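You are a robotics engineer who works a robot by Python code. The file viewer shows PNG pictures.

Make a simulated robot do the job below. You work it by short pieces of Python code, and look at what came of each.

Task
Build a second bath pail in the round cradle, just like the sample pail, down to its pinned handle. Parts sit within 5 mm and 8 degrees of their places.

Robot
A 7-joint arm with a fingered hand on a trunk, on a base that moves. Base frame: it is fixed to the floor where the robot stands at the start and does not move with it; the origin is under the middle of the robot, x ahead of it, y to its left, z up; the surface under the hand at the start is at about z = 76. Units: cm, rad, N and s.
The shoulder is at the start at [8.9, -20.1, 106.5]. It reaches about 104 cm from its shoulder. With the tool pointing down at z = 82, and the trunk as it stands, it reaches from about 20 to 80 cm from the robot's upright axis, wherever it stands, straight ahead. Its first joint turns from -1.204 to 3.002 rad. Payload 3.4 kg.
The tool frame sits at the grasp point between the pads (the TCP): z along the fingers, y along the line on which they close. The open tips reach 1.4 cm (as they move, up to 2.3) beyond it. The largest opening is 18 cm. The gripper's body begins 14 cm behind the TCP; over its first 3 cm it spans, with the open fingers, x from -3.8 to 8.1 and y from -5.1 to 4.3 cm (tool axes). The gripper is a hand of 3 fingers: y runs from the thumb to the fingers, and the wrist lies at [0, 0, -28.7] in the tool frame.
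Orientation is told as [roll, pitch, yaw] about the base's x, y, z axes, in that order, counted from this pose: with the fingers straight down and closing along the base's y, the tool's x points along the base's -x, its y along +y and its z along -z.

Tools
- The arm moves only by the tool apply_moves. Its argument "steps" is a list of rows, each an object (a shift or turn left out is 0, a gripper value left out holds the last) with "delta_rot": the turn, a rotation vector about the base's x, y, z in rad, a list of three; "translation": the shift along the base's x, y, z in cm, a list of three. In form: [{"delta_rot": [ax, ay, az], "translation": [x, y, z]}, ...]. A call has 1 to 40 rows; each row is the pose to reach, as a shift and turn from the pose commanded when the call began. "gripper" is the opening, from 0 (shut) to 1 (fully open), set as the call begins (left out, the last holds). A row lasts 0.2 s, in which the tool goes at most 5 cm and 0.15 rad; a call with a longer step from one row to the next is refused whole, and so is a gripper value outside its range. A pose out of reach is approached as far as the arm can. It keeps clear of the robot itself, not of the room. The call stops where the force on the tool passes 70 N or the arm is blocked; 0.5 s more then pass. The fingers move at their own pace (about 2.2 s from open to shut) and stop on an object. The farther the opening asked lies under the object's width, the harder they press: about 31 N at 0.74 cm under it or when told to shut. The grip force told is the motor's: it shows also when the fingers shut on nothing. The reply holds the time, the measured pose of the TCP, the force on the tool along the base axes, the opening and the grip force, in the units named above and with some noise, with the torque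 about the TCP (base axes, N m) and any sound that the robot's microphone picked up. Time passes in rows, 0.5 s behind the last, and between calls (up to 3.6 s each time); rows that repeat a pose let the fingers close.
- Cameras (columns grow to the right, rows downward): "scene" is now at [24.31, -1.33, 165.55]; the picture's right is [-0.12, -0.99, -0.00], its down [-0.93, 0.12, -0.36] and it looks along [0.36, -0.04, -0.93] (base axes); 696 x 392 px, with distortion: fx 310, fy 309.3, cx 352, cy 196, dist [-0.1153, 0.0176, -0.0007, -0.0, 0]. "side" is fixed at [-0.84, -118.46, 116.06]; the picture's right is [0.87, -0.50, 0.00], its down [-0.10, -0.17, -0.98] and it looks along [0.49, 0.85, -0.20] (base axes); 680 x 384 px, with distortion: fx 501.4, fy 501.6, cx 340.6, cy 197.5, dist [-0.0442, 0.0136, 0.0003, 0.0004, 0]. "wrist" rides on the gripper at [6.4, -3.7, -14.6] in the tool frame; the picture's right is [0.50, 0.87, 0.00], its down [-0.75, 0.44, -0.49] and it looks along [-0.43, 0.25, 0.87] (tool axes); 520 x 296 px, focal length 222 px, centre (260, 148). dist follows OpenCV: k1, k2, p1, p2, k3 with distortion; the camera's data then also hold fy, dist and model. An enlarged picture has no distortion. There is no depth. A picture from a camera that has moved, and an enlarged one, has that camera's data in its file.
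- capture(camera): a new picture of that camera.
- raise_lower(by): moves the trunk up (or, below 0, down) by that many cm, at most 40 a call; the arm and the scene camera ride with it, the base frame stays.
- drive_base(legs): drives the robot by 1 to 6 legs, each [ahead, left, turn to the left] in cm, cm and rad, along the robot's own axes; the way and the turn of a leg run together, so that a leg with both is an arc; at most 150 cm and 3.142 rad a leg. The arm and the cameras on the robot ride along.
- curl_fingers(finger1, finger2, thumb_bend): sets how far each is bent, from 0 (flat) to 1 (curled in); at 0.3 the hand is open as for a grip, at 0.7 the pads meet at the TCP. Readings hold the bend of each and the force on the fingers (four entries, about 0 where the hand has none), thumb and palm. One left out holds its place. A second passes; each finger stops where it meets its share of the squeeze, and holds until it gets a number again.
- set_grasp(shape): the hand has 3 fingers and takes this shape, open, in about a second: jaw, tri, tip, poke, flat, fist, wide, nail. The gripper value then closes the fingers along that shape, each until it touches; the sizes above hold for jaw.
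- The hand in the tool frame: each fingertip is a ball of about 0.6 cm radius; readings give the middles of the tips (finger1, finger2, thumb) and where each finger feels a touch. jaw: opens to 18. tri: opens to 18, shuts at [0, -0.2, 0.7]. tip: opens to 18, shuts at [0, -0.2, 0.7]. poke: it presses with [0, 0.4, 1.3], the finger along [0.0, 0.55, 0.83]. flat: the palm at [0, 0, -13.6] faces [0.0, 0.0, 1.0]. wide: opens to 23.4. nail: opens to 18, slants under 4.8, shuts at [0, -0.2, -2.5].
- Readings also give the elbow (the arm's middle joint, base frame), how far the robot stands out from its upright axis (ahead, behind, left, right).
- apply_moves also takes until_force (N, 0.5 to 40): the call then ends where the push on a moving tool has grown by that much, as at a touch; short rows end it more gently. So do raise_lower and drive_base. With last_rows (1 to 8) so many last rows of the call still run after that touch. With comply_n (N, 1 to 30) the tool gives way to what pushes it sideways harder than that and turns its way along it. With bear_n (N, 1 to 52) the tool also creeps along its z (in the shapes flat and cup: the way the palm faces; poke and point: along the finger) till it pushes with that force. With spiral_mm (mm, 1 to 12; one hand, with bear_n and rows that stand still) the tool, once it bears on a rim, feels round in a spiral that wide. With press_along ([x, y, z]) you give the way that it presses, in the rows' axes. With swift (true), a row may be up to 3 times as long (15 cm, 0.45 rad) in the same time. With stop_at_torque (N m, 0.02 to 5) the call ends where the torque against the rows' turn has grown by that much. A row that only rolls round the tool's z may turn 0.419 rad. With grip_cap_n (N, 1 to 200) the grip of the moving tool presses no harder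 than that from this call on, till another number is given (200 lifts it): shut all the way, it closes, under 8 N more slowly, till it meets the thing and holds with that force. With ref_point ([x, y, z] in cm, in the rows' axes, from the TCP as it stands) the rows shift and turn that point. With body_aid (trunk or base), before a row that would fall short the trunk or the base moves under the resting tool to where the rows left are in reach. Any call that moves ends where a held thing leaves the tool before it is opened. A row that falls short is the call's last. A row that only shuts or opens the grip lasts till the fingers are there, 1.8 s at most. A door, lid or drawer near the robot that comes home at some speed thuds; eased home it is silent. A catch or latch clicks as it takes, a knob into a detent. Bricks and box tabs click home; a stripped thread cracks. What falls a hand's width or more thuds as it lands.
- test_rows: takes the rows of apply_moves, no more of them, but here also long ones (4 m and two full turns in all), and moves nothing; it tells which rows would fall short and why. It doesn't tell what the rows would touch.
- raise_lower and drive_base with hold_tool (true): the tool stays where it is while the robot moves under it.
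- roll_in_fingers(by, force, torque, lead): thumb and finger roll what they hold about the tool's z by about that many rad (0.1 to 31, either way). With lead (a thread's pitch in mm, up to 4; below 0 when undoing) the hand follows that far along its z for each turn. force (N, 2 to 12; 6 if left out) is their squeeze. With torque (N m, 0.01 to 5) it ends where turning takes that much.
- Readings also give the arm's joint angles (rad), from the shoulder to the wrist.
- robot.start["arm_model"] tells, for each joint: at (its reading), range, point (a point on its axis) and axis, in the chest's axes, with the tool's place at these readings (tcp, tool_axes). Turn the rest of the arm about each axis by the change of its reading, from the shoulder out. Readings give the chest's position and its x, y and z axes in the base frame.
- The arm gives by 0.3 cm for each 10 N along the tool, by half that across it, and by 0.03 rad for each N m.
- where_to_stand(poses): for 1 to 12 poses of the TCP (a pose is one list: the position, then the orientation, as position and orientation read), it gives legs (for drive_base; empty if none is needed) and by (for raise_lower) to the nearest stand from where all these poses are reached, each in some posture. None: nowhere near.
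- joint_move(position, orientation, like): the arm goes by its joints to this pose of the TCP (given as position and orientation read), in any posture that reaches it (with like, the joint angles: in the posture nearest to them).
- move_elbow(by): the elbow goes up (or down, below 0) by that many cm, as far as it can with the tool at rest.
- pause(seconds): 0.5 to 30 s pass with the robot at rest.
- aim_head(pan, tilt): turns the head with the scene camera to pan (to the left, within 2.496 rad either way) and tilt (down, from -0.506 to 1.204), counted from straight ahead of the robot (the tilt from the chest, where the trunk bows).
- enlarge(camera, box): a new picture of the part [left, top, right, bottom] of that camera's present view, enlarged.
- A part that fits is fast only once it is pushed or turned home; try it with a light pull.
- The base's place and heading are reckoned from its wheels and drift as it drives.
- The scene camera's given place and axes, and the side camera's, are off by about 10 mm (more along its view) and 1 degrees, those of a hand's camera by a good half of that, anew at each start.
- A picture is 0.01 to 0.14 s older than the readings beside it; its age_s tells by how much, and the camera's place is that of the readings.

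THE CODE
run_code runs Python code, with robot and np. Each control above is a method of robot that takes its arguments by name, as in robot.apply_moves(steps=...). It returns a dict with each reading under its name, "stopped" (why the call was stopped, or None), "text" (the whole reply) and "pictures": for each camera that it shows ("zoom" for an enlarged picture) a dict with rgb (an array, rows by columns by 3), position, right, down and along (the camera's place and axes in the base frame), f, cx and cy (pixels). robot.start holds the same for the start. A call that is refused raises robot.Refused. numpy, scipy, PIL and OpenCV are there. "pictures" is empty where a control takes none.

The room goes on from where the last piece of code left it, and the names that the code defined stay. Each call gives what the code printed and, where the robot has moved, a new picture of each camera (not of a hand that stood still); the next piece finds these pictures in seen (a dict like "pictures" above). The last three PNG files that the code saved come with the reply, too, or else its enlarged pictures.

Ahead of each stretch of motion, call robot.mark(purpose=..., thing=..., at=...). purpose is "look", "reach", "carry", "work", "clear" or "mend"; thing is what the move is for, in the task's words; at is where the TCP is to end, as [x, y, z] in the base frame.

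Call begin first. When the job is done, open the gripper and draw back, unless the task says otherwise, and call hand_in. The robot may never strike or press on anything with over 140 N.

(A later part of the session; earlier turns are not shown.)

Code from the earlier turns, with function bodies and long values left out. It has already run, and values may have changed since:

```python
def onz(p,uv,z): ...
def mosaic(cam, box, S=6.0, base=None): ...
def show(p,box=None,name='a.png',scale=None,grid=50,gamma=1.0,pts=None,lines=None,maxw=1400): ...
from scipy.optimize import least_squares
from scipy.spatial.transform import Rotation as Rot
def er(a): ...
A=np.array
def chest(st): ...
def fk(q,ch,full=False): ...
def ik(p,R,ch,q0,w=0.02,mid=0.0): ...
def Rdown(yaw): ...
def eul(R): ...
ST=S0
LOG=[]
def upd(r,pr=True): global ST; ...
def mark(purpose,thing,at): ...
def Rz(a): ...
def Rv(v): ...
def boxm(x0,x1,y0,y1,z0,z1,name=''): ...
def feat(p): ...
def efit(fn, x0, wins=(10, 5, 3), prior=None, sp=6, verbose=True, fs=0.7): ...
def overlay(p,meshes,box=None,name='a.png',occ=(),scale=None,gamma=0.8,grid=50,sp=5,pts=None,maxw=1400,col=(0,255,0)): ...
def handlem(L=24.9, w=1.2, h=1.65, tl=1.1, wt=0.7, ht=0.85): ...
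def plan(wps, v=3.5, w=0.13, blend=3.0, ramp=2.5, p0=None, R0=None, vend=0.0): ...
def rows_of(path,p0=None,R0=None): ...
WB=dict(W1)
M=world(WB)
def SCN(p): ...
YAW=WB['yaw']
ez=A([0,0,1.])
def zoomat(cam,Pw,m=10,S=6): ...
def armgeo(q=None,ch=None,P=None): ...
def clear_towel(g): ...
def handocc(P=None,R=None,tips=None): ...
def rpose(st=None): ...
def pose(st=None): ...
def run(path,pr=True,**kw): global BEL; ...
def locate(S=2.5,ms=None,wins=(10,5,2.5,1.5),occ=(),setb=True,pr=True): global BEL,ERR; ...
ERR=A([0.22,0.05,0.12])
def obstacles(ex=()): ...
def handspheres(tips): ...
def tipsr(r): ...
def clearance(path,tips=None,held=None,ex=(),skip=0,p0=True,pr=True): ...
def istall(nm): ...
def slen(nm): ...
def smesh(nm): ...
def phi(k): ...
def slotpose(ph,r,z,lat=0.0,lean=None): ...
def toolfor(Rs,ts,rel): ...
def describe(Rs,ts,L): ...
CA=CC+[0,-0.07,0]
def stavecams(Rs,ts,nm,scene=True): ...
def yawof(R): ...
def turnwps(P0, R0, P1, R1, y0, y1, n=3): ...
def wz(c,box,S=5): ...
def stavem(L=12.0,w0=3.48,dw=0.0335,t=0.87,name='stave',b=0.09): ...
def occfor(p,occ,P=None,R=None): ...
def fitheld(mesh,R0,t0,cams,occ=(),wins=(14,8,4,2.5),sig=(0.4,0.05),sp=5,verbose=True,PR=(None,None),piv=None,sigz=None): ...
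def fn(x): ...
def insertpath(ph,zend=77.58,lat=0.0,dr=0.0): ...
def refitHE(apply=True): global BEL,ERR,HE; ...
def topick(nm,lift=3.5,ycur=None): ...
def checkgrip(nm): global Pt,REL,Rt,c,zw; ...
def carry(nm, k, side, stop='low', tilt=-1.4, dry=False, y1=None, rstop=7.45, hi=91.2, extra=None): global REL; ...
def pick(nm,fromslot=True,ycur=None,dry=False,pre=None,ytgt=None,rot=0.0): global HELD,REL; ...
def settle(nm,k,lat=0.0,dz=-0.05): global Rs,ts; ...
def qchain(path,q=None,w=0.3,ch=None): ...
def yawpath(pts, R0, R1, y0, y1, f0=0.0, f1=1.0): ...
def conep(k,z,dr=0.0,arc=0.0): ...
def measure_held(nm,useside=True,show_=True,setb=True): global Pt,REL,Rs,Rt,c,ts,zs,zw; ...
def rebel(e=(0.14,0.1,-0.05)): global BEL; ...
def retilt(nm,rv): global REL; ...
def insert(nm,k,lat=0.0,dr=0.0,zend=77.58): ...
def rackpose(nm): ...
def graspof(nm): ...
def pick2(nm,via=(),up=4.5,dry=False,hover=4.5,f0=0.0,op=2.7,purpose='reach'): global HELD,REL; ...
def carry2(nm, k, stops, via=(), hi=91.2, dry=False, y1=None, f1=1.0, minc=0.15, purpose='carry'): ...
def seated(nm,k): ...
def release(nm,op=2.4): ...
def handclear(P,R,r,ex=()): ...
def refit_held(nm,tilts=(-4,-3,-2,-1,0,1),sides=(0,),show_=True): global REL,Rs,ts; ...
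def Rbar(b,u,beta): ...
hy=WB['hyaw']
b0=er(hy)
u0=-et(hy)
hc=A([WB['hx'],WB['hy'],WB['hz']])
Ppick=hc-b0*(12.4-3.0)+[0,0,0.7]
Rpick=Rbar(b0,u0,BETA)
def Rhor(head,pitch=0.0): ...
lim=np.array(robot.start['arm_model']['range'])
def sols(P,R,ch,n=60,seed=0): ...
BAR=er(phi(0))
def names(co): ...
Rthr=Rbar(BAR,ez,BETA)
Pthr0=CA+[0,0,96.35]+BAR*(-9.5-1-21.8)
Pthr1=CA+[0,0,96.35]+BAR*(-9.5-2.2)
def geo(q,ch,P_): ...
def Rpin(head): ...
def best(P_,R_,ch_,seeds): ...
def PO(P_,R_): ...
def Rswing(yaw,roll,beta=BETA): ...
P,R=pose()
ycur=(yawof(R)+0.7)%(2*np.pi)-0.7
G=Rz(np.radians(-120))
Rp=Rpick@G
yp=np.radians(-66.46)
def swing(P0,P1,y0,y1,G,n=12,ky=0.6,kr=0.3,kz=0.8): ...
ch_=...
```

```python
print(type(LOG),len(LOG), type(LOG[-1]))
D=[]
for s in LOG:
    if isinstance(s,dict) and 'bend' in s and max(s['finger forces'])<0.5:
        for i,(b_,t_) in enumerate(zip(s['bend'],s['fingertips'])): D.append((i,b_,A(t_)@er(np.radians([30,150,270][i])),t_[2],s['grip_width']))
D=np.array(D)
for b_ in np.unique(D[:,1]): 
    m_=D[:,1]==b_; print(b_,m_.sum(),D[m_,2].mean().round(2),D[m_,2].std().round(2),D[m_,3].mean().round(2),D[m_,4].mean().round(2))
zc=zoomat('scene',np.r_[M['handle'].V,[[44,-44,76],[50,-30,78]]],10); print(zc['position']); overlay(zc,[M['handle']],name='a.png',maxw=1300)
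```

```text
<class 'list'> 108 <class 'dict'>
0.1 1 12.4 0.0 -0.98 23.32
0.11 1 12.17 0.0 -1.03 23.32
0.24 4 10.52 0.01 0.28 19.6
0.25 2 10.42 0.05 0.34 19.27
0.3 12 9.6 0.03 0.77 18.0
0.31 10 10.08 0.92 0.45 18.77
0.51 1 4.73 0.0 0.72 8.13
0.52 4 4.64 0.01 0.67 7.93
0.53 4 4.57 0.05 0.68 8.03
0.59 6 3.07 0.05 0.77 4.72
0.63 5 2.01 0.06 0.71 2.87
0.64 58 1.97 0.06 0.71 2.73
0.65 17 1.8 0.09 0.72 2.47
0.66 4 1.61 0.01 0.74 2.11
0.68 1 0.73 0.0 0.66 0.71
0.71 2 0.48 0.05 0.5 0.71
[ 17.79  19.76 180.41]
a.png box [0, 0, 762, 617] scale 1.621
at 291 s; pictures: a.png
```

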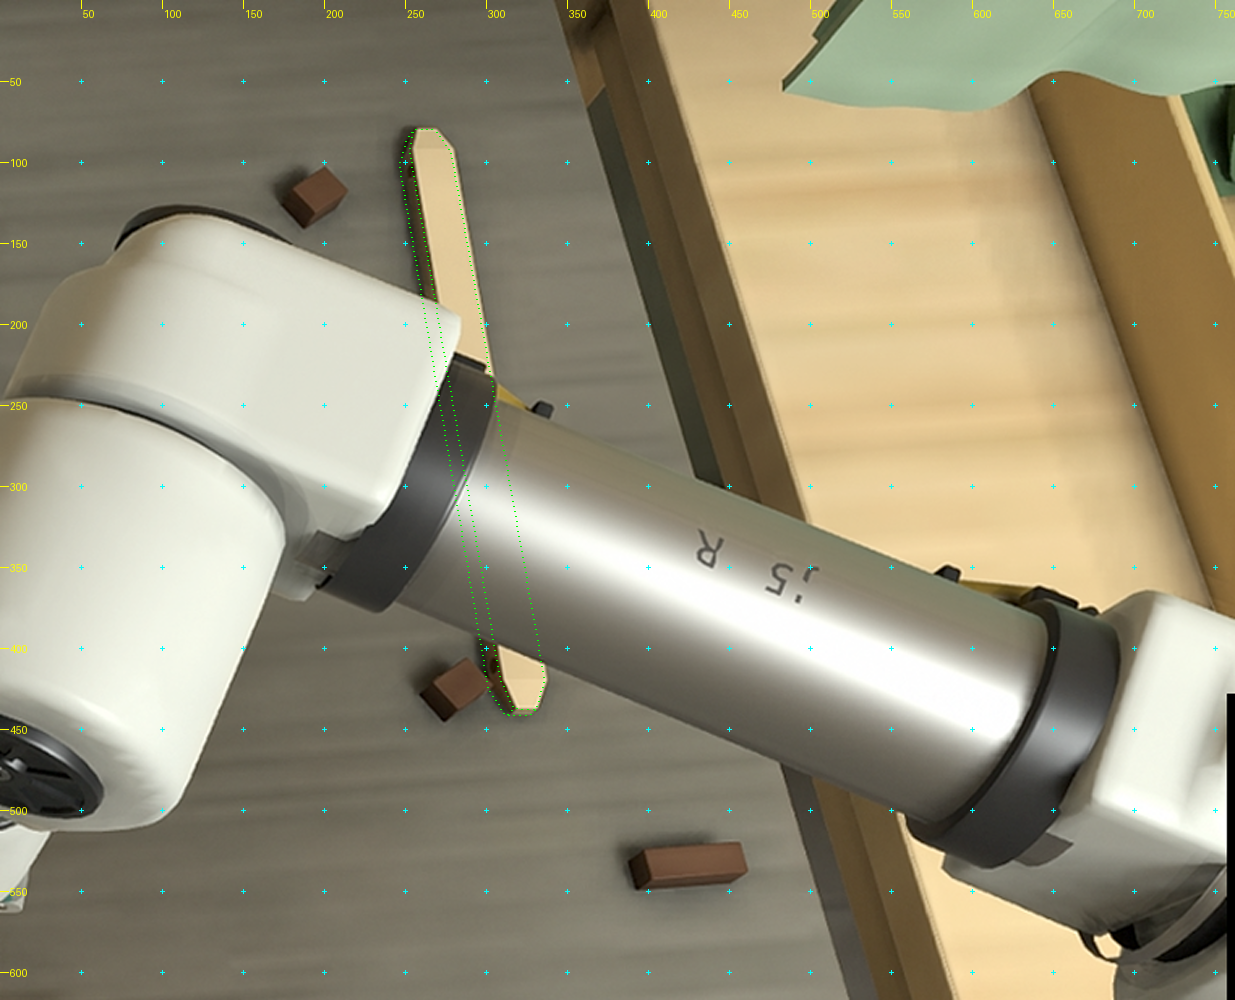

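```python
zs=zoomat('side',np.r_[M['handle'].V,[[44,-44,76],[50,-17,78],[38,-25,78]]],12)
for uv in [(279,420),(290,406),(302,420),(282,434),(268,420),(275,445)]: print(uv,onz(zc,uv,77.6))
show(zs,name='a.png',maxw=1500)
show(zc,[230,370,370,470],name='b.png',scale=7,grid=10)
```

```text
(279, 420) [ 52.75 -33.03  77.6 ]
(290, 406) [ 53.55 -33.93  77.6 ]
(302, 420) [ 52.58 -34.39  77.6 ]
(282, 434) [ 51.85 -32.95  77.6 ]
(268, 420) [ 52.83 -32.37  77.6 ]
(275, 445) [ 51.22 -32.34  77.6 ]
a.png box [0, 0, 1237, 485] scale 1.213
b.png box [230, 370, 370, 470] scale 7.000
at 291 s; pictures: a.png, b.png
```

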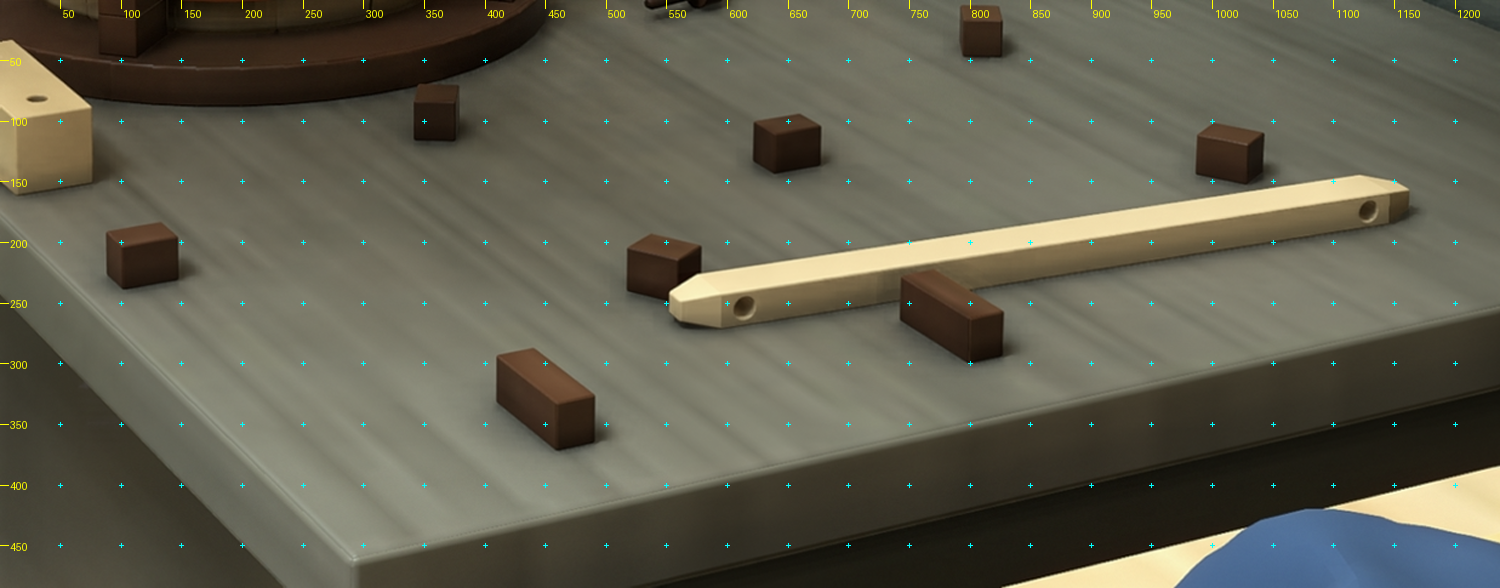

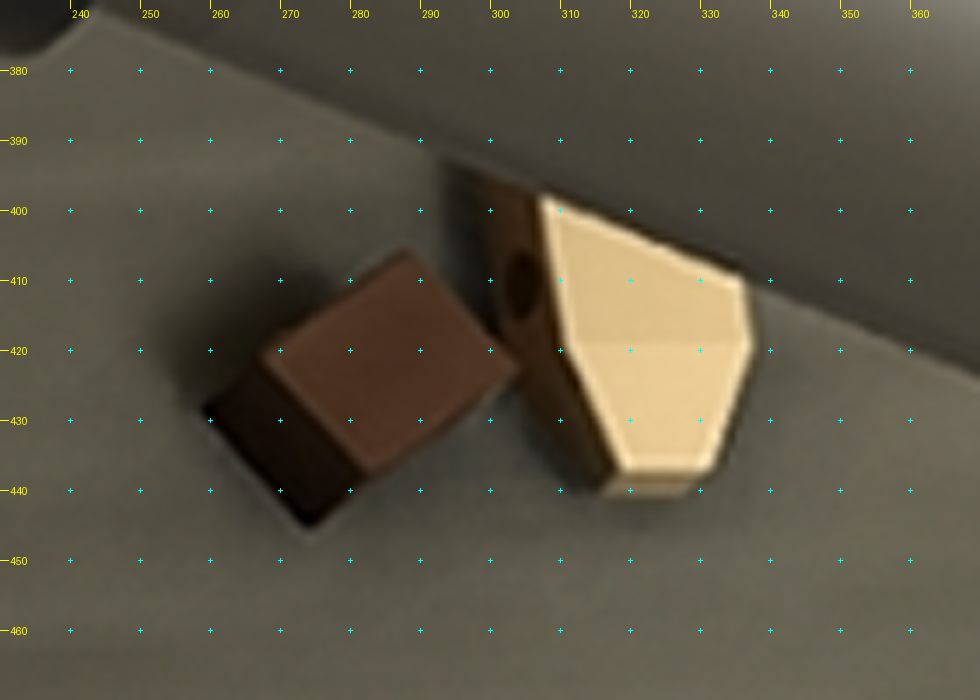

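```python
BL={}
def fitblock(name,x0,cams,occ=(),fixsize=False):
    def mk(x): return boxm(-x[3]/2,x[3]/2,-x[4]/2,x[4]/2,76.2,x[5]).moved(Rz(x[2]),[x[0],x[1],0],name)
    for p in cams: feat(p)
    x0=A(x0,float); x=efit(lambda x:[(p,[mk(x)],occ) for p in cams],x0,(8,4,2),prior=lambda x:(x-x0)/A([0.5,0.5,0.15,0.1,0.2,0.1]),sp=3); print(name,x); BL[name]=x; return mk(x)
M['blk1']=fitblock('blk1',[52.7,-33.4,np.radians(28),1.2,1.75,77.6],[zs,zc],[M['handle']])
for nm,uv,yw,sx,sy in (('rest1',(450,312),YAW,1.1,3.9),('rest2',(786,243),YAW,1.1,3.9),('blk2',(415,190),0,0,0)):
    print(nm,onz(zs,uv,77.6))
M['rest1']=fitblock('rest1',list(onz(zs,(450,311),77.65)[:2])+[YAW,1.2,4.0,77.65],[zs,zc])
M['rest2']=fitblock('rest2',list(onz(zs,(786,243),77.65)[:2])+[YAW,1.2,4.0,77.65],[zs])
M['blk2']=fitblock('blk2',list(onz(zs,(649,101),77.6)[:2])+[np.radians(88),1.2,1.7,77.6],[zs])
M['blk3']=fitblock('blk3',list(onz(zs,(116,191),77.6)[:2])+[np.radians(88),1.2,1.7,77.6],[zs])
M['blk4']=fitblock('blk4',list(onz(zs,(360,76),77.6)[:2])+[np.radians(-32),1.2,1.7,77.6],[zs])
M['blk5']=fitblock('blk5',list(onz(zs,(1014,109),77.6)[:2])+[np.radians(28),1.2,1.7,77.6],[zs,zc])
M['blk6']=fitblock('blk6',list(onz(zs,(810,10),77.6)[:2])+[np.radians(-32),1.2,1.7,77.6],[zs])
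overlay(zs,[M[k] for k in BL]+[M['handle']],name='a.png',maxw=1500)
```

```text
n [81, 56] med 0.36 in1px 0.77
blk1 [ 52.57 -33.34   0.48   1.37   1.7   77.58]
rest1 [ 44.8  -39.89  77.6 ]
rest2 [ 57.82 -40.32  77.6 ]
blk2 [ 49.1  -29.86  77.6 ]
n [130, 81] med 0.35 in1px 0.89
rest1 [ 44.93 -39.67  -0.04   1.14   3.55  77.53]
n [127] med 0.26 in1px 0.93
rest2 [ 57.89 -40.19  -0.05   1.15   3.54  77.51]
n [85] med 0.13 in1px 1.00
blk2 [ 61.76 -25.94   1.56   1.33   1.72  77.54]
n [96] med 0.11 in1px 1.00
blk3 [ 39.67 -25.     1.52   1.35   1.74  77.53]
n [78] med 0.11 in1px 0.91
blk4 [ 53.31 -17.86  -0.56   1.37   1.85  77.5 ]
n [88, 54] med 0.38 in1px 0.77
blk5 [ 73.63 -33.62   0.48   1.38   1.7   77.58]
n [68] med 0.17 in1px 0.96
blk6 [ 74.3  -19.41  -0.57   1.38   1.86  77.52]
a.png box [0, 0, 1237, 485] scale 1.213
at 291 s; pictures: a.png
```

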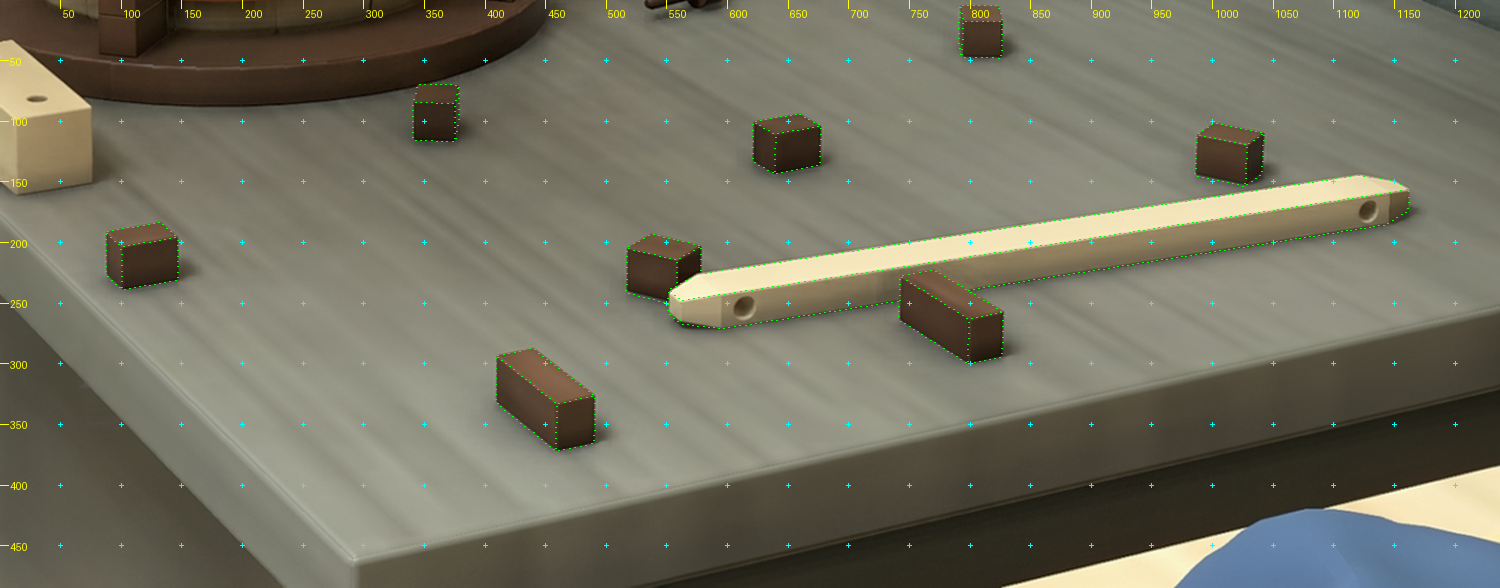

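```python
HL=WB['hL']; HANDLE=handlem(HL,1.1,1.66)
def tips3(r1,r2,r3,z=0.62): return [list(r_*er(a)+[0,0,z]) for r_,a in zip((r1,r2,r3),np.radians([30,150,270]))]
def hclear(P_,R_,tips,ex=(),tr=None):
    tr,N=tr or obstacles(ex); S=handspheres(tips); S[:81,3]=np.tile(np.repeat([0.85,0.75,0.58],9),3)
    X=S[:,:3]@R_.T+P_; d,j=tr.query(X); d=d-S[:,3]; a=d.argmin(); return round(d[a],2),N[j[a]],round((X[:,2]-S[:,3]).min()-76.2,2)
def toolat(pc,b,u,beta,G,off=(0,-0.87,0.8)):
    # pc: point of the bar's axis that lies between the fingertips
    Rs_=Rbar(b,u,beta); return pc-Rs_@A(off),Rs_@G
TR=obstacles(('handle',))
for be in (0,10,15,20):
    out=[]
    for cc in np.arange(1.2,3.6,0.1):
        P_,R_=toolat(CA+[0,0,96.3]-BAR*(9.5+cc),BAR,ez,np.radians(be),G)
        if hclear(P_,R_,tips3(2.12,0.75,0.75),tr=TR)[0]>0.05: break
    for d_ in (3.0,3.2):
        P_,R_=toolat(hc-b0*(HL/2-d_),b0,u0,np.radians(be),G); out.append(hclear(P_+R_@G.T@A([0,0.3,0]),R_,tips3(2.9,0.75,0.75),tr=TR))
    print(be,'c',round(cc,1),out)
```

```text
0 c 3.6 [(np.float64(0.62), 'blk1', np.float64(0.17)), (np.float64(0.8), 'rest2', np.float64(0.17))]
10 c 2.6 [(np.float64(0.47), 'blk1', np.float64(0.05)), (np.float64(0.67), 'blk1', np.float64(0.05))]
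15 c 2.3 [(np.float64(0.39), 'blk1', np.float64(-0.01)), (np.float64(0.59), 'blk1', np.float64(-0.01))]
20 c 2.0 [(np.float64(0.32), 'blk1', np.float64(-0.07)), (np.float64(0.51), 'blk1', np.float64(-0.07))]
at 291 s; pictures: none, as the robot has not moved
```

```python
BETA=np.radians(16); DG=3.05
Pg,Rg=toolat(hc-b0*(HL/2-DG),b0,u0,BETA,G); Pg=Pg+u0*0.3; Ph=Pg+[0,0,4.0]; print(Pg,eul(Rg))
ch_=chest(ST); qh,e=ik(Ph,Rg,ch_,A([-0.3,1.38,0.17,1.6,-1.74,1.15,2.69]),w=0.3); print(qh,e,armgeo(qh,ch_,Ph)['elbow'])
P,R=pose()
for Pr in (P-R[:,2]*5,A([42.5,-9,94.5])):
    qr=qchain(plan([(Pr,R)]))[-1][0]; off=Pr-fk(qr,ch_)[0]
    for t in np.linspace(0,1,11):
        q=qr+t*(qh-qr); p_,R_=fk(q,ch_); g=armgeo(q,ch_,p_); print(round(t,1),p_,np.degrees(np.arccos(-R_[2,2])).round(0),hclear(p_,R_,tips3(1.8,1.8,1.8)),clear_towel(g),g['elbow'])
```

```text
[ 54.16 -37.18  77.54] [ 0.24 -0.14 -1.19]
[-0.39  1.32  0.41  1.56 -1.8   1.24  2.64] 0.0034831318054330557 [ 10.71 -35.92 111.85]
0.0 [44.12 -3.8  93.85] 6.0 (np.float64(3.34), 'S4', np.float64(16.35)) [22.01 20.91] [ 23.53 -35.01 120.66]
0.1 [46.88 -3.82 93.11] 8.0 (np.float64(2.16), 'S4', np.float64(15.5)) [20.79 18.6 ] [ 23.4  -35.01 118.87]
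0.2 [49.49 -4.51 92.23] 10.0 (np.float64(1.97), 'S5', np.float64(14.52)) [19.79 16.44] [ 22.92 -35.04 117.12]
0.3 [51.89 -5.95 91.17] 12.0 (np.float64(-0.31), 'S7', np.float64(13.41)) [17.76 14.65] [ 22.11 -35.1  115.5 ]
0.4 [53.96 -8.21 89.91] 14.0 (np.float64(-0.36), 'S8', np.float64(12.16)) [14.97 13.55] [ 20.98 -35.18 114.05]
0.5 [ 55.61 -11.29  88.46] 16.0 (np.float64(-0.65), 'S7', np.float64(10.76)) [11.58 13.47] [ 19.59 -35.28 112.85]
0.6 [ 56.72 -15.19  86.87] 16.0 (np.float64(1.46), 'S7', np.float64(9.23)) [ 8.45 14.58] [ 17.99 -35.39 111.95]
0.7 [ 57.18 -19.84  85.25] 17.0 (np.float64(4.07), 'S7', np.float64(7.52)) [ 6.28 16.38] [ 16.22 -35.52 111.37]
0.8 [ 56.92 -25.14  83.7 ] 16.0 (np.float64(5.82), 'blk2', np.float64(5.93)) [ 6.21 18.33] [ 14.37 -35.66 111.16]
0.9 [ 55.91 -30.98  82.41] 16.0 (np.float64(3.65), 'blk1', np.float64(4.61)) [ 8.15 20.31] [ 12.51 -35.79 111.32]
1.0 [ 54.16 -37.18  81.54] 16.0 (np.float64(2.88), 'handle', np.float64(3.73)) [ 9.79 21.92] [ 10.71 -35.92 111.85]
0.0 [42.5 -9.  94.5] 6.0 (np.float64(3.91), 'S7', np.float64(17.0)) [22.79 18.77] [ 16.73 -36.57 120.79]
0.1 [45.43 -9.7  94.03] 8.0 (np.float64(0.36), 'S7', np.float64(16.46)) [20.45 16.63] [ 17.42 -36.47 120.2 ]
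0.2 [ 48.22 -10.56  93.38] 9.0 (np.float64(-0.26), 'S7', np.float64(15.72)) [18.05 14.71] [ 17.95 -36.37 119.35]
0.3 [ 50.8  -11.71  92.52] 11.0 (np.float64(-0.2), 'S7', np.float64(14.79)) [15.57 13.18] [ 18.23 -36.27 118.27]
0.4 [ 53.09 -13.3   91.42] 13.0 (np.float64(-0.48), 'S7', np.float64(13.66)) [12.98 12.26] [ 18.2  -36.18 117.05]
0.5 [ 54.98 -15.45  90.09] 14.0 (np.float64(0.76), 'S7', np.float64(12.33)) [10.35 12.24] [ 17.81 -36.11 115.76]
0.6 [ 56.37 -18.29  88.52] 15.0 (np.float64(4.3), 'S7', np.float64(10.82)) [ 7.87 13.27] [ 17.05 -36.05 114.51]
0.7 [ 57.11 -21.88  86.76] 16.0 (np.float64(5.92), 'S7', np.float64(9.13)) [ 6.13 14.97] [ 15.92 -36.   113.4 ]
0.8 [ 57.06 -26.25  84.9 ] 16.0 (np.float64(6.93), 'blk2', np.float64(7.18)) [ 6.11 17.12] [ 14.44 -35.97 112.52]
0.9 [ 56.11 -31.38  83.09] 16.0 (np.float64(4.29), 'blk1', np.float64(5.31)) [ 7.97 19.58] [ 12.68 -35.94 111.98]
1.0 [ 54.16 -37.18  81.54] 16.0 (np.float64(2.88), 'handle', np.float64(3.73)) [ 9.79 21.92] [ 10.71 -35.92 111.85]
at 291 s; pictures: none, as the robot has not moved
```

```python
yg=yawof(Rg); yg=(yg+1.6)%(2*np.pi)-1.6; print(yg)
for Pm,ym in ((A([46.0,-27,88.5]),-0.3),(A([47,-31,86.5]),-0.6)):
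    Rm=Rdown(ym)@Rv(0.5*Rot.from_matrix(Rdown(yg).T@Rg).as_rotvec())
    w1=[(P-R[:,2]*2.5,R,2.0),(P-R[:,2]*4,R)]+yawpath([P-R[:,2]*4,[42.8,-12,93],Pm],R,Rm,ycur,ym,0.05)
    pth=plan(w1,v=3.5,w=0.14,blend=2.0); print(len(pth),[hclear(p_,R_,tips3(1.8,1.8,1.8),tr=TR)[0] for p_,R_ in pth])
    qr=qchain(pth)[-1][0]; print(qr)
    for t in np.linspace(0,1,6):
        q=qr+t*(qh-qr); p_,R_=fk(q,ch_); g=armgeo(q,ch_,p_); print(round(t,1),p_,np.degrees(np.arccos(-R_[2,2])).round(0),hclear(p_,R_,tips3(1.8,1.8,1.8)),clear_towel(g),g['elbow'])
```

```text
-1.1578438883258166
19 [np.float64(0.3), np.float64(0.45), np.float64(2.3), np.float64(2.36), np.float64(1.97), np.float64(1.59), np.float64(2.75), np.float64(4.5), np.float64(4.71), np.float64(4.89), np.float64(3.46), np.float64(2.99), np.float64(3.83), np.float64(5.52), np.float64(7.53), np.float64(9.66), np.float64(10.8), np.float64(10.68), np.float64(10.65)]
[ 1.53  1.74 -1.6   1.84 -1.51  1.34  1.97]
0.0 [ 46.  -27.   88.5] 8.0 (np.float64(10.65), 'blk3', np.float64(10.89)) [12.5  18.99] [  8.27 -36.79 120.73]
0.2 [ 50.41 -28.33  89.34] 8.0 (np.float64(10.96), 'blk1', np.float64(11.8)) [ 8.9  15.23] [ 11.83 -36.91 121.69]
0.4 [ 54.45 -28.03  88.62] 11.0 (np.float64(10.08), 'blk1', np.float64(11.05)) [ 6.05 13.49] [ 14.72 -36.8  120.3 ]
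0.6 [ 56.97 -28.22  86.64] 13.0 (np.float64(8.62), 'blk1', np.float64(9.0)) [ 4.85 14.4 ] [ 15.77 -36.56 117.33]
0.8 [ 57.14 -30.9   83.99] 15.0 (np.float64(5.59), 'blk1', np.float64(6.23)) [ 6.22 17.6 ] [ 14.4  -36.27 114.05]
1.0 [ 54.16 -37.18  81.54] 16.0 (np.float64(2.88), 'handle', np.float64(3.73)) [ 9.79 21.92] [ 10.71 -35.92 111.85]
21 [np.float64(0.3), np.float64(0.47), np.float64(2.31), np.float64(2.4), np.float64(1.84), np.float64(1.74), np.float64(3.18), np.float64(4.64), np.float64(4.74), np.float64(4.52), np.float64(3.28), np.float64(3.2), np.float64(4.4), np.float64(6.27), np.float64(8.36), np.float64(10.34), np.float64(10.08), np.float64(9.92), np.float64(9.39), np.float64(8.75), np.float64(8.54)]
[ 1.52  1.74 -1.63  1.75 -1.53  1.27  2.19]
0.0 [ 47.  -31.   86.5] 8.0 (np.float64(8.54), 'blk1', np.float64(8.89)) [12.75 20.18] [  8.39 -36.8  120.68]
0.2 [ 51.26 -31.52  87.8 ] 9.0 (np.float64(8.96), 'blk1', np.float64(10.26)) [ 8.96 16.13] [ 11.94 -36.91 121.56]
0.4 [ 55.06 -30.41  87.37] 11.0 (np.float64(8.52), 'blk1', np.float64(9.8)) [ 5.99 14.32] [ 14.76 -36.79 120.14]
0.6 [ 57.27 -29.82  85.69] 13.0 (np.float64(7.46), 'blk1', np.float64(8.02)) [ 4.89 15.14] [ 15.76 -36.55 117.21]
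0.8 [ 57.17 -31.71  83.45] 15.0 (np.float64(4.94), 'blk1', np.float64(5.69)) [ 6.31 18.06] [ 14.37 -36.26 114.  ]
1.0 [ 54.16 -37.18  81.54] 16.0 (np.float64(2.88), 'handle', np.float64(3.73)) [ 9.79 21.92] [ 10.71 -35.92 111.85]
at 291 s; pictures: none, as the robot has not moved
```

```python
Ph=Pg-Rg[:,2]*6.0; qh,e=ik(Ph,Rg,ch_,qh,w=0.3); print(Ph,qh)
Pm=A([43.0,-27,88.5]); ym=-0.3; Rm=Rdown(ym)@Rv(0.6*Rot.from_matrix(Rdown(yg).T@Rg).as_rotvec())
w1=[(P-R[:,2]*2.5,R,2.0),(P-R[:,2]*4,R)]+yawpath([P-R[:,2]*4,[42.0,-12,93],Pm],R,Rm,ycur,ym,0.08)
pth=plan(w1,v=3.5,w=0.14,blend=2.0); cl=[hclear(p_,R_,tips3(1.8,1.8,1.8),tr=TR)[0] for p_,R_ in pth]; print(len(pth),np.array(cl))
qr=qchain(pth)[-1][0]; tw=[]
for t in np.linspace(0,1,11):
    q=qr+t*(qh-qr); p_,R_=fk(q,ch_); g=armgeo(q,ch_,p_); tw.append(min(clear_towel(g)))
print(np.array(tw)); t_=robot.test_rows(steps=rows_of(pth))['text']; print(t_)
if min(tw)>6 and min(cl[2:])>1.2 and 'every row is in reach' in t_:
    release('N6',op=2.3)
    mark('reach','handle',Ph)
    r=run(pth,pr=False); print(r['stopped'],r['joint angles'])
    r=upd(robot.joint_move(position=[float(v) for v in Ph-ERR],orientation=[float(v) for v in eul(Rg)],like=[float(v) for v in qh]),True)
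    BEL=(rpose()[0]+ERR,rpose()[1])
```

```text
[ 52.52 -36.97  83.3 ] [-0.46  1.26  0.56  1.62 -1.84  1.33  2.63]
19 [ 0.3   0.45  2.29  2.46  2.16  2.19  3.52  5.15  5.37  5.77  5.01  4.69  5.27  6.59  8.37 10.39 10.18  9.95  9.86]
[16.32 13.74 11.14  8.88  7.16  6.01  5.36  5.39  6.56  8.87 11.43]
every row is in reach
fingertips at the last pose, as now bent (base frame): [[42.5, -26.6, 87.9], [43.5, -27.0, 88.1], [42.5, -28.3, 87.6]]
at 291 s; pictures: scene, wrist, side
```

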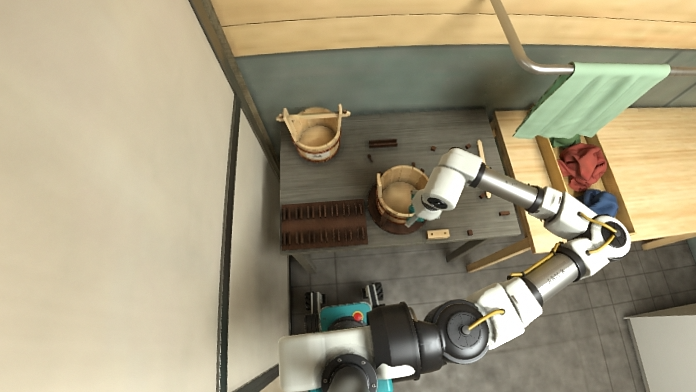

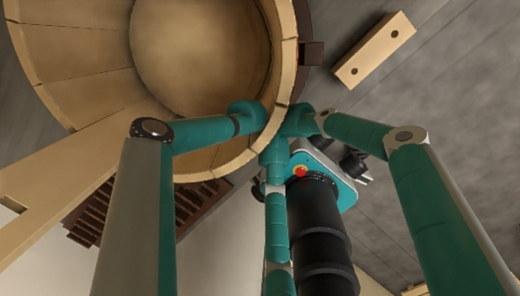

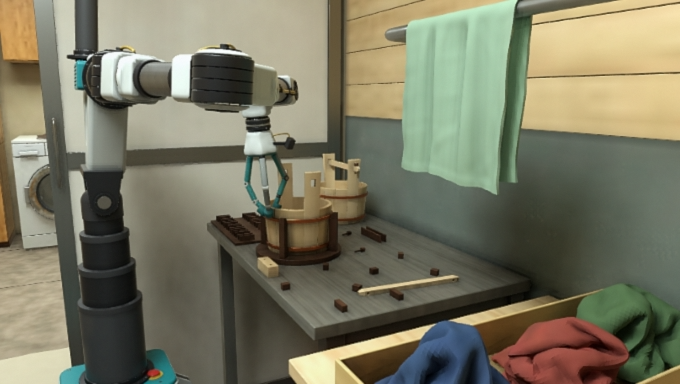

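```python
res=[]
for Pm in ([43,-20,90],[44,-16,91],[46,-22,89],[48,-26,87],[43,-27,88.5],[51,-33,85]):
    Pm=A(Pm,float); ym=-0.3+(Pm[1]+27)*0.07; Rm=Rdown(ym)@Rv(0.6*Rot.from_matrix(Rdown(yg).T@Rg).as_rotvec())
    qr=qchain(plan(yawpath([P+[0,0,4],Pm],R,Rm,ycur,ym),p0=P+[0,0,4],R0=R))[-1][0]
    for q00 in ([-0.46,1.26,0.56,1.62,-1.84,1.33,2.63],[0.0,1.25,0.0,1.62,-1.9,1.3,2.6],[0.5,1.3,-0.4,1.62,-1.9,1.3,2.6],[-0.5,1.45,0.3,1.62,-1.7,1.1,2.7]):
        q1,e=ik(Ph,Rg,ch_,A(q00),w=0.1); tw=[]; dv=[]
        for t in np.linspace(0,1,11):
            q=qr+t*(q1-qr); p_,R_=fk(q,ch_); g=armgeo(q,ch_,p_); tw.append(min(clear_towel(g))); dv.append(np.linalg.norm(np.cross(p_-Pm,(Ph-Pm)/np.linalg.norm(Ph-Pm))))
        print(Pm,round(qr[1],2),q1[:3],'towel',round(min(tw),1),'bulge',round(max(dv),1))
```

```text
[ 43. -20.  90.] 1.75 [-0.46  1.26  0.57] towel 5.6 bulge 10.0
[ 43. -20.  90.] 1.75 [-0.29  1.15  0.54] towel 5.1 bulge 12.1
[ 43. -20.  90.] 1.75 [ 0.47  1.74 -0.83] towel 11.5 bulge 0.6
[ 43. -20.  90.] 1.75 [-0.55  1.31  0.6 ] towel 5.9 bulge 9.3
[ 44. -16.  91.] 1.65 [-0.46  1.26  0.57] towel 5.6 bulge 9.3
[ 44. -16.  91.] 1.65 [-0.29  1.15  0.54] towel 5.1 bulge 11.3
[ 44. -16.  91.] 1.65 [ 0.47  1.74 -0.83] towel 10.6 bulge 1.7
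[ 44. -16.  91.] 1.65 [-0.55  1.31  0.6 ] towel 6.0 bulge 8.5
[ 46. -22.  89.] 1.7 [-0.46  1.26  0.57] towel 5.1 bulge 9.1
[ 46. -22.  89.] 1.7 [-0.29  1.15  0.54] towel 4.6 bulge 11.2
[ 46. -22.  89.] 1.7 [ 0.47  1.74 -0.83] towel 11.3 bulge 0.5
[ 46. -22.  89.] 1.7 [-0.55  1.31  0.6 ] towel 5.4 bulge 8.4
[ 48. -26.  87.] 1.69 [-0.46  1.26  0.57] towel 4.6 bulge 8.8
[ 48. -26.  87.] 1.69 [-0.29  1.15  0.54] towel 3.9 bulge 11.0
[ 48. -26.  87.] 1.69 [ 0.47  1.74 -0.83] towel 10.8 bulge 0.5
[ 48. -26.  87.] 1.69 [-0.55  1.31  0.6 ] towel 5.1 bulge 8.1
[ 43.  -27.   88.5] 1.84 [-0.46  1.26  0.57] towel 5.4 bulge 10.8
[ 43.  -27.   88.5] 1.84 [-0.29  1.15  0.54] towel 4.7 bulge 13.0
[ 43.  -27.   88.5] 1.84 [ 0.47  1.74 -0.83] towel 11.5 bulge 1.1
[ 43.  -27.   88.5] 1.84 [-0.55  1.31  0.6 ] towel 5.7 bulge 10.1
[ 51. -33.  85.] 1.65 [-0.46  1.26  0.57] towel 4.0 bulge 8.5
[ 51. -33.  85.] 1.65 [-0.29  1.15  0.54] towel 2.6 bulge 10.6
[ 51. -33.  85.] 1.65 [ 0.47  1.74 -0.83] towel 9.8 bulge 0.8
[ 51. -33.  85.] 1.65 [-0.55  1.31  0.6 ] towel 4.6 bulge 7.7
at 291 s; pictures: none, as the robot has not moved
```

```python
def ik_elz(P_,R_,ch_,q0,ez_):
    q=A(q0,float)
    z0=armgeo(q,ch_,P_)['elbow'][2]
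    for zz in np.linspace(z0,ez_,6)[1:]:
        qs=q.copy()
        def res(y):
            a,b=fk(y,ch_); return np.r_[a-P_,30*Rot.from_matrix(b@R_.T).as_rotvec(),0.5*(armgeo(y,ch_,P_)['elbow'][2]-zz),0.05*(y-qs)]
        q=least_squares(res,np.clip(q,lim[:,0]+0.03,lim[:,1]-0.03),bounds=(lim[:,0]+0.02,lim[:,1]-0.02)).x
    return q
Pr=P-R[:,2]*4
qr=qchain(plan([(Pr,R)]))[-1][0]
for ez_ in (112,108):
    q1=ik_elz(Pr,R,ch_,qr,ez_); print(ez_,q1,armgeo(q1,ch_,Pr)['elbow'])
    w1=yawpath([Pr,[42.5,-12,93],[45,-24,89],Ph],R,Rg,ycur,yg,0.06)+[(Pg,Rg)]
    w2=[(Pg+[0,0,3],Rg)]+swing(Pg+[0,0,3],Pthr0-BAR*1,hy,phi(0),G,12,0.6,0.25,1.0)+[(Pthr0+(Pthr1-Pthr0)*t,Rthr@G) for t in (0.5,1)]
    pth=plan(w1+w2,v=3.5,w=0.14,p0=Pr,R0=R); qq=qchain(pth,q=q1)
    for i in list(range(0,len(pth)-1,5))+[len(pth)-1]: g=armgeo(qq[i][0],ch_,pth[i][0]); print('  ',i,pth[i][0],qq[i][0],round(qq[i][1],2),g['elbow'],clear_towel(g))
```

```text
112 [ 0.86  1.23 -0.66  2.29 -1.72  1.79  0.77] [ 24.03 -33.82 112.  ]
   0 [44.06 -4.56 92.87] [ 0.85  1.25 -0.65  2.29 -1.71  1.78  0.78] 0.0 [ 23.18 -34.25 112.61] [22.2  20.63]
   5 [ 42.84 -13.65  92.45] [ 0.73  1.59 -0.66  2.18 -1.56  1.53  1.1 ] 0.0 [ 14.31 -36.82 121.14] [17.65 16.17]
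   10 [ 44.45 -21.34  89.89] [ 0.68  1.75 -0.8   1.98 -1.45  1.3   1.45] 0.0 [ 10.84 -36.62 125.38] [12.03 16.97]
   15 [ 47.54 -28.38  87.08] [ 0.65  1.78 -0.92  1.79 -1.35  1.1   1.88] 0.0 [ 10.12 -36.49 126.18] [12.32 19.62]
   20 [ 51.41 -35.06  84.14] [ 0.62  1.75 -0.95  1.65 -1.41  0.92  2.47] 0.0 [ 10.99 -36.67 124.99] [12.   21.36]
   25 [ 53.96 -37.03  82.04] [ 0.62  1.65 -0.94  1.5  -1.39  0.95  2.31] 0.0 [ 13.   -36.88 121.83] [ 9.45 21.12]
   30 [ 53.46 -36.66  85.7 ] [ 0.66  1.73 -0.97  1.55 -1.28  0.93  1.59] 0.0 [ 11.16 -36.74 124.33] [11.   19.75]
   35 [ 53.04 -36.34  88.85] [ 0.99  1.91 -1.46  1.72 -0.92  0.52  0.63] 0.01 [  4.05 -35.73 126.57] [19.26 26.7 ]
   40 [ 52.42 -35.88  93.45] [ 2.01  2.21 -2.3   1.79 -0.47  0.48 -0.46] 0.0 [ -7.03 -30.71 110.67] [29.42 39.35]
   45 [ 52.39 -27.11  96.35] [ 2.36  2.55 -2.55  1.97 -0.41  0.46 -0.89] 0.0 [ -9.61 -21.41  97.95] [32.06 45.93]
   50 [ 52.95 -14.01  96.35] [ 2.34  2.55 -2.55  2.25 -1.28  0.26 -0.01] 4.42 [-10.33 -20.97  96.75] [33.81 44.  ]
108 [ 0.69  1.13 -0.44  2.3  -1.77  1.91  0.74] [ 24.4  -32.48 108.  ]
   0 [44.06 -4.56 92.87] [ 0.67  1.16 -0.42  2.29 -1.76  1.9   0.75] 0.0 [ 23.56 -32.99 108.59] [22.35 20.62]
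   5 [ 42.84 -13.65  92.45] [ 0.42  1.61 -0.36  2.18 -1.56  1.51  1.1 ] 0.0 [ 14.31 -36.81 121.79] [17.65 16.17]
   10 [ 44.45 -21.34  89.89] [ 0.43  1.81 -0.62  1.98 -1.39  1.21  1.44] 0.0 [ 11.39 -36.15 128.28] [12.11 17.06]
   15 [ 47.54 -28.38  87.08] [ 0.42  1.84 -0.76  1.79 -1.28  1.01  1.85] 0.0 [ 10.98 -36.05 128.76] [12.48 19.6 ]
   20 [ 51.41 -35.06  84.14] [ 0.36  1.79 -0.77  1.65 -1.34  0.85  2.45] 0.0 [ 11.92 -36.35 127.2 ] [11.98 21.34]
   25 [ 53.96 -37.03  82.04] [ 0.36  1.67 -0.72  1.51 -1.35  0.91  2.3 ] 0.0 [ 13.38 -36.82 122.85] [ 9.44 21.11]
   30 [ 53.46 -36.66  85.7 ] [ 0.43  1.76 -0.81  1.55 -1.21  0.87  1.57] 0.0 [ 11.78 -36.54 126.05] [10.97 19.73]
   35 [ 53.04 -36.34  88.85] [ 0.89  1.92 -1.41  1.73 -0.85  0.48  0.59] 0.01 [  4.53 -35.63 127.64] [19.22 26.66]
   40 [ 52.42 -35.88  93.45] [ 1.98  2.19 -2.3   1.8  -0.41  0.46 -0.51] 0.0 [ -6.98 -30.98 111.51] [29.41 39.34]
   45 [ 52.39 -27.11  96.35] [ 2.36  2.55 -2.55  1.97 -0.41  0.46 -0.89] 0.0 [ -9.61 -21.41  97.95] [32.06 45.93]
   50 [ 52.95 -14.01  96.35] [ 2.34  2.55 -2.55  2.25 -1.28  0.26 -0.01] 4.42 [-10.33 -20.97  96.75] [33.81 44.  ]
at 291 s; pictures: none, as the robot has not moved
```

```python
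qh,e=ik(Ph,Rg,ch_,A([-0.55,1.31,0.6,1.62,-1.8,1.28,2.65]),w=0.3); print(qh)
Pm=A([42.8,-22,89.5]); ym=0.1; Rm=Rdown(ym)@Rv(0.5*Rot.from_matrix(Rdown(yg).T@Rg).as_rotvec())
w1=[(P-R[:,2]*2.5,R,2.0),(P-R[:,2]*4,R)]+yawpath([P-R[:,2]*4,[42.0,-12,93],Pm],R,Rm,ycur,ym,0.08)
pth=plan(w1,v=3.5,w=0.14,blend=2.0); cl=[hclear(p_,R_,tips3(1.8,1.8,1.8),tr=TR)[0] for p_,R_ in pth]; print(len(pth),np.array(cl))
qr=qchain(pth)[-1][0]; tw=[]; hc_=[]
for t in np.linspace(0,1,11):
    q=qr+t*(qh-qr); p_,R_=fk(q,ch_); g=armgeo(q,ch_,p_); tw.append(min(clear_towel(g))); hc_.append(hclear(p_,R_,tips3(1.8,1.8,1.8))[0])
print(np.array(tw),np.array(hc_)); t_=robot.test_rows(steps=rows_of(pth))['text']; print(t_)
if min(tw)>5.3 and min(cl[2:])>1.2 and min(hc_)>3 and 'every row is in reach' in t_:
    release('N6',op=2.3)
    mark('reach','handle',Ph)
    r=run(pth,pr=False); print(r['stopped'],r['joint angles'])
    r=upd(robot.joint_move(position=[float(v) for v in Ph-ERR],orientation=[float(v) for v in eul(Rg)],like=[float(v) for v in qh]),True)
    BEL=(rpose()[0]+ERR,rpose()[1])
```

```text
[-0.55  1.31  0.6   1.62 -1.8   1.28  2.65]
16 [0.3  0.46 2.3  2.38 2.19 2.01 3.16 4.91 5.16 5.43 4.91 4.42 4.86 6.04 7.06 7.47]
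[13.96 12.12 10.34  8.79  7.53  6.55  5.88  5.85  6.96  9.14 11.45] [7.47 8.03 8.45 8.95 8.18 7.2  7.15 8.15 6.97 5.   4.64]
every row is in reach
fingertips at the last pose, as now bent (base frame): [[42.1, -21.8, 88.9], [43.2, -21.7, 89.1], [42.7, -23.3, 88.6]]
released 2.35 [0.0, 0.0, 0.0, 0.0, 0.0, 0.0] [-0.18, -0.04, 0.52]
None [1.482, 1.791, -1.491, 2.016, -1.47, 1.403, 1.698]
t 302.4 stop None 
 pos [52.25, -36.96, 83.3] ori [0.237, -0.14, -1.194] F [0.8, 0.1, -0.6] M [0.0, -0.02, -0.03] w 2.38 gf 0.1 
 tips [[1.52, 0.91, 0.69], [-1.46, 0.9, 0.7], [0.03, -1.64, 0.67]] ff [0.0, 0.0, 0.0, 0.1, 0.0, 0.0] 
 q [1.44, 1.789, -1.431, 1.719, -1.56, 1.175, 2.688] elbow [8.92, -36.24, 115.72]
at 302 s; pictures: scene, wrist, side
```

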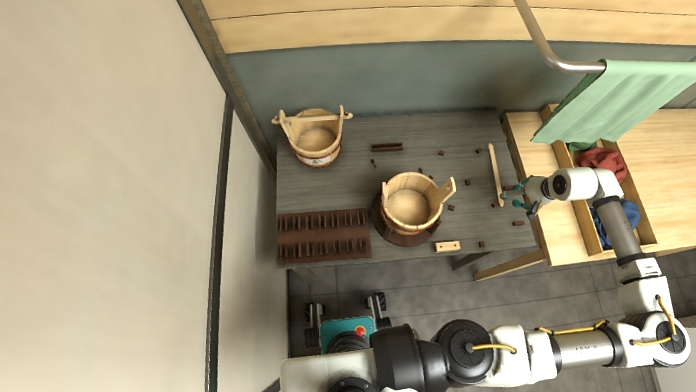

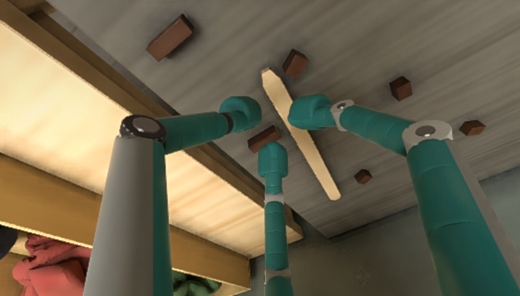

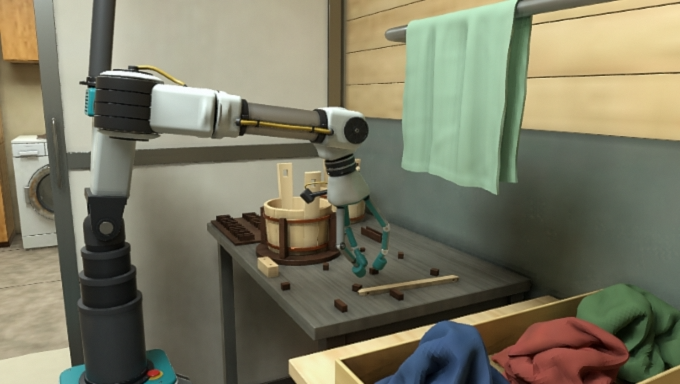

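```python
print(ST['text']); print([s['clock'] for s in LOG[-4:]])
P,R=pose(); ch_=chest(ST)
for ky,kr,kz in ((1.0,0.0,0.8),(0.85,0.05,0.9),(0.7,0.2,1.0)):
    w2=[(Pg,Rg),(Pg+[0,0,3],Rg)]+swing(Pg+[0,0,3],Pthr0-BAR*1,hy,phi(0),G,12,ky,kr,kz)
    w3=[(Pthr0+(Pthr1-Pthr0)*t,Rthr@G) for t in (0.25,0.5,0.75,1)]
    pth=plan(w2+w3,v=3,w=0.12); qq=qchain(pth,ch=ch_)
    print(ky,kr,kz,len(pth))
    for i in list(range(12,len(pth)-1,4))+[len(pth)-1]: g=armgeo(qq[i][0],ch_,pth[i][0]); print('  ',i,pth[i][0],qq[i][0],round(qq[i][1],2),g['elbow'])
    print(robot.test_rows(steps=rows_of(w2+w3))['text'].split('\n')[0])
```

```text
clock: 302.4
position: [52.25, -36.96, 83.3]
orientation: [0.237, -0.14, -1.194]
wrist_force: [0.8, 0.1, -0.6]
moment: [0.0, -0.02, -0.03]
grip_width: 2.38
finger_force: 0.1
shape: wide
bend: [0.65, 0.65, 0.65]
finger forces: [0.0, 0.0, 0.0, 0.1, 0.0, 0.0]
fingertips: [[1.52, 0.91, 0.69], [-1.46, 0.9, 0.7], [0.03, -1.64, 0.67]]
joint angles: [1.44, 1.789, -1.431, 1.719, -1.56, 1.175, 2.688]
elbow: [8.92, -36.24, 115.72]
trunk travel left (down, up): [-30.2, 24.1]
robot x, y, heading: [7.69, 22.02, 0.002]
stands out: [48.1, 27.6, 25.1, 68.8]
chest position: [11.86, 21.23, 113.94]
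chest axes: [[0.9917, 0.0035, -0.1287], [-0.0027, 1.0, 0.0067], [0.1287, -0.0063, 0.9917]]
head pan, tilt: [-0.124, 1.196]
[291.3, 292.8, 296.6, 302.4]
1.0 0.0 0.8 31
   12 [ 53.1  -36.39  90.32] [ 1.45  2.   -1.39  2.18 -2.16  0.9   2.27] 0.0 [  0.99 -34.87 117.32]
   16 [ 52.66 -36.06  94.4 ] [ 1.41  2.21 -1.5   2.21 -2.31  0.32  2.04] 0.0 [ -5.93 -31.39 119.54]
   20 [ 52.22 -35.74  96.35] [ 1.46  2.22 -1.71  1.99 -2.54 -0.37  1.97] 0.0 [ -6.74 -31.14 118.03]
   24 [ 52.34 -28.17  96.35] [ 1.63  2.21 -1.9   2.04 -2.55 -0.5   1.81] 0.0 [ -6.98 -31.28 113.77]
   28 [ 52.84 -16.53  96.35] [ 1.91  2.29 -2.12  2.33 -2.48 -0.2   1.58] 0.0 [ -8.83 -29.36 107.07]
   30 [ 52.95 -14.01  96.35] [ 1.99  2.31 -2.18  2.38 -2.49 -0.13  1.54] 0.0 [ -8.98 -28.66 104.75]
every row is in reach
0.85 0.05 0.9 32
   12 [ 53.19 -36.46  88.49] [ 1.45  1.98 -1.43  2.07 -1.95  0.85  2.05] 0.0 [  1.43 -35.05 117.03]
   16 [ 52.81 -36.17  91.69] [ 1.44  2.17 -1.62  2.06 -1.65  0.29  1.33] 0.01 [ -4.99 -32.14 118.19]
   20 [ 52.41 -35.88  94.91] [ 2.32  2.4  -2.1   1.87 -1.01  0.68  0.04] 0.0 [ -7.08 -26.51  96.74]
   24 [ 52.23 -30.89  96.35] [ 2.41  2.55 -2.3   1.96 -0.62  0.58 -0.54] 0.0 [ -8.11 -22.05  91.91]
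   28 [ 52.73 -19.25  96.35] [ 2.26  2.55 -2.51  2.31 -0.39  0.21 -0.88] 0.01 [-11.13 -21.65  94.88]
   31 [ 52.95 -14.01  96.35] [ 2.3   2.55 -2.55  2.37 -0.84  0.15 -0.44] 1.06 [-10.58 -21.45  93.52]
every row is in reach
0.7 0.2 1.0 33
   12 [ 53.26 -36.5   87.24] [ 1.5   1.91 -1.46  1.84 -1.57  0.97  1.63] 0.0 [  3.88 -35.85 115.82]
   16 [ 52.92 -36.26  89.7 ] [ 1.68  2.08 -1.7   1.89 -1.34  0.68  0.94] 0.0 [ -2.64 -33.61 113.43]
   20 [ 52.53 -35.96  92.65] [ 2.18  2.27 -2.05  1.81 -0.97  0.74  0.1 ] 0.0 [ -6.   -29.68 101.75]
   24 [ 52.08 -34.3   96.33] [ 2.5   2.55 -2.25  1.84 -0.71  0.71 -0.45] 0.0 [ -6.11 -22.13  90.18]
   28 [ 52.59 -22.41  96.35] [ 2.28  2.55 -2.45  2.22 -0.45  0.31 -0.77] 0.0 [-10.76 -21.79  94.58]
   32 [ 52.95 -14.01  96.35] [ 2.3   2.55 -2.55  2.37 -0.84  0.15 -0.44] 1.06 [-10.58 -21.45  93.52]
would fall short: row 18 (row 18: joint 2, 3 at its end (1 is at the shoulder); short by 1.8 cm and 0.017 rad; another posture of the arm reaches the last pose; with body_aid the robot looks for a place from which the rows are in reach)
at 302 s; pictures: scene, wrist, side
```

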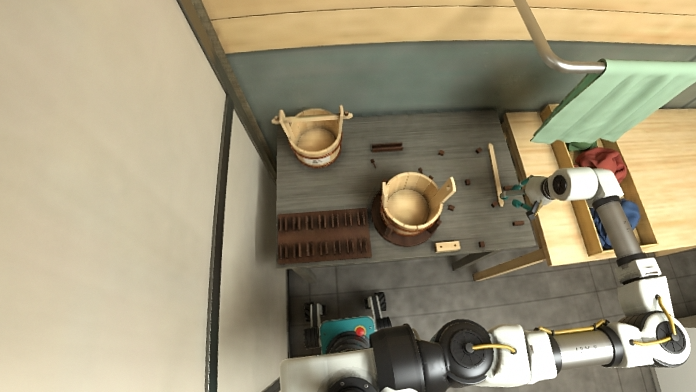

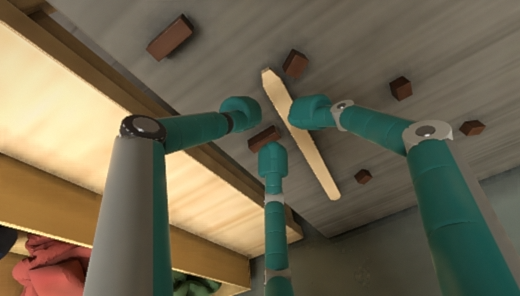

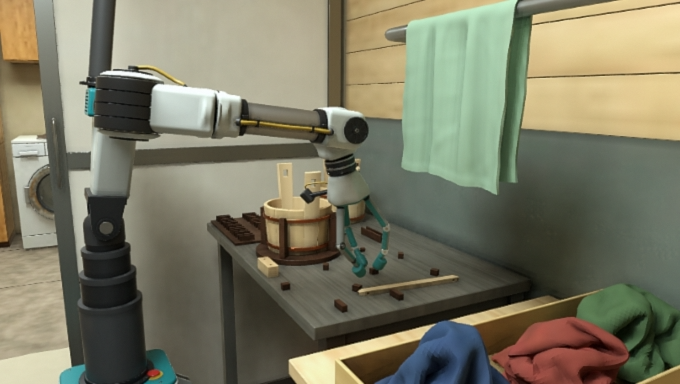

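```python
M['handle']=HANDLE.moved(Rz(hy)@Rv([0,np.pi/2,0]),[WB['hx'],WB['hy'],76.2+0.55],'handle')
c,Pt,Rt=locate(S=3,ms=[M[k] for k in('handle','blk1','blk5','rest1','rest2','blk2')],setb=True)
overlay(c,[M[k] for k in['handle']+list(BL)],[380,20,1500,680],name='a.png',occ=handocc()[:-1],maxw=1400)
zc=zoomat('scene',np.r_[M['S0'].V,M['S7'].V,M['base'].V],6); show(zc,name='b.png',maxw=1200)
```

```text
n [451] med 0.37 in1px 0.85
true-believed [ 0.02  0.06 -0.23] [ 0.47 -0.39  0.28] true-reported [ 0.34  0.08 -0.17] [ 0.47 -0.39  0.28]
a.png box [380, 20, 1500, 680] scale 1.250
b.png box [0, 0, 717, 501] scale 1.674
at 302 s; pictures: a.png, b.png
```

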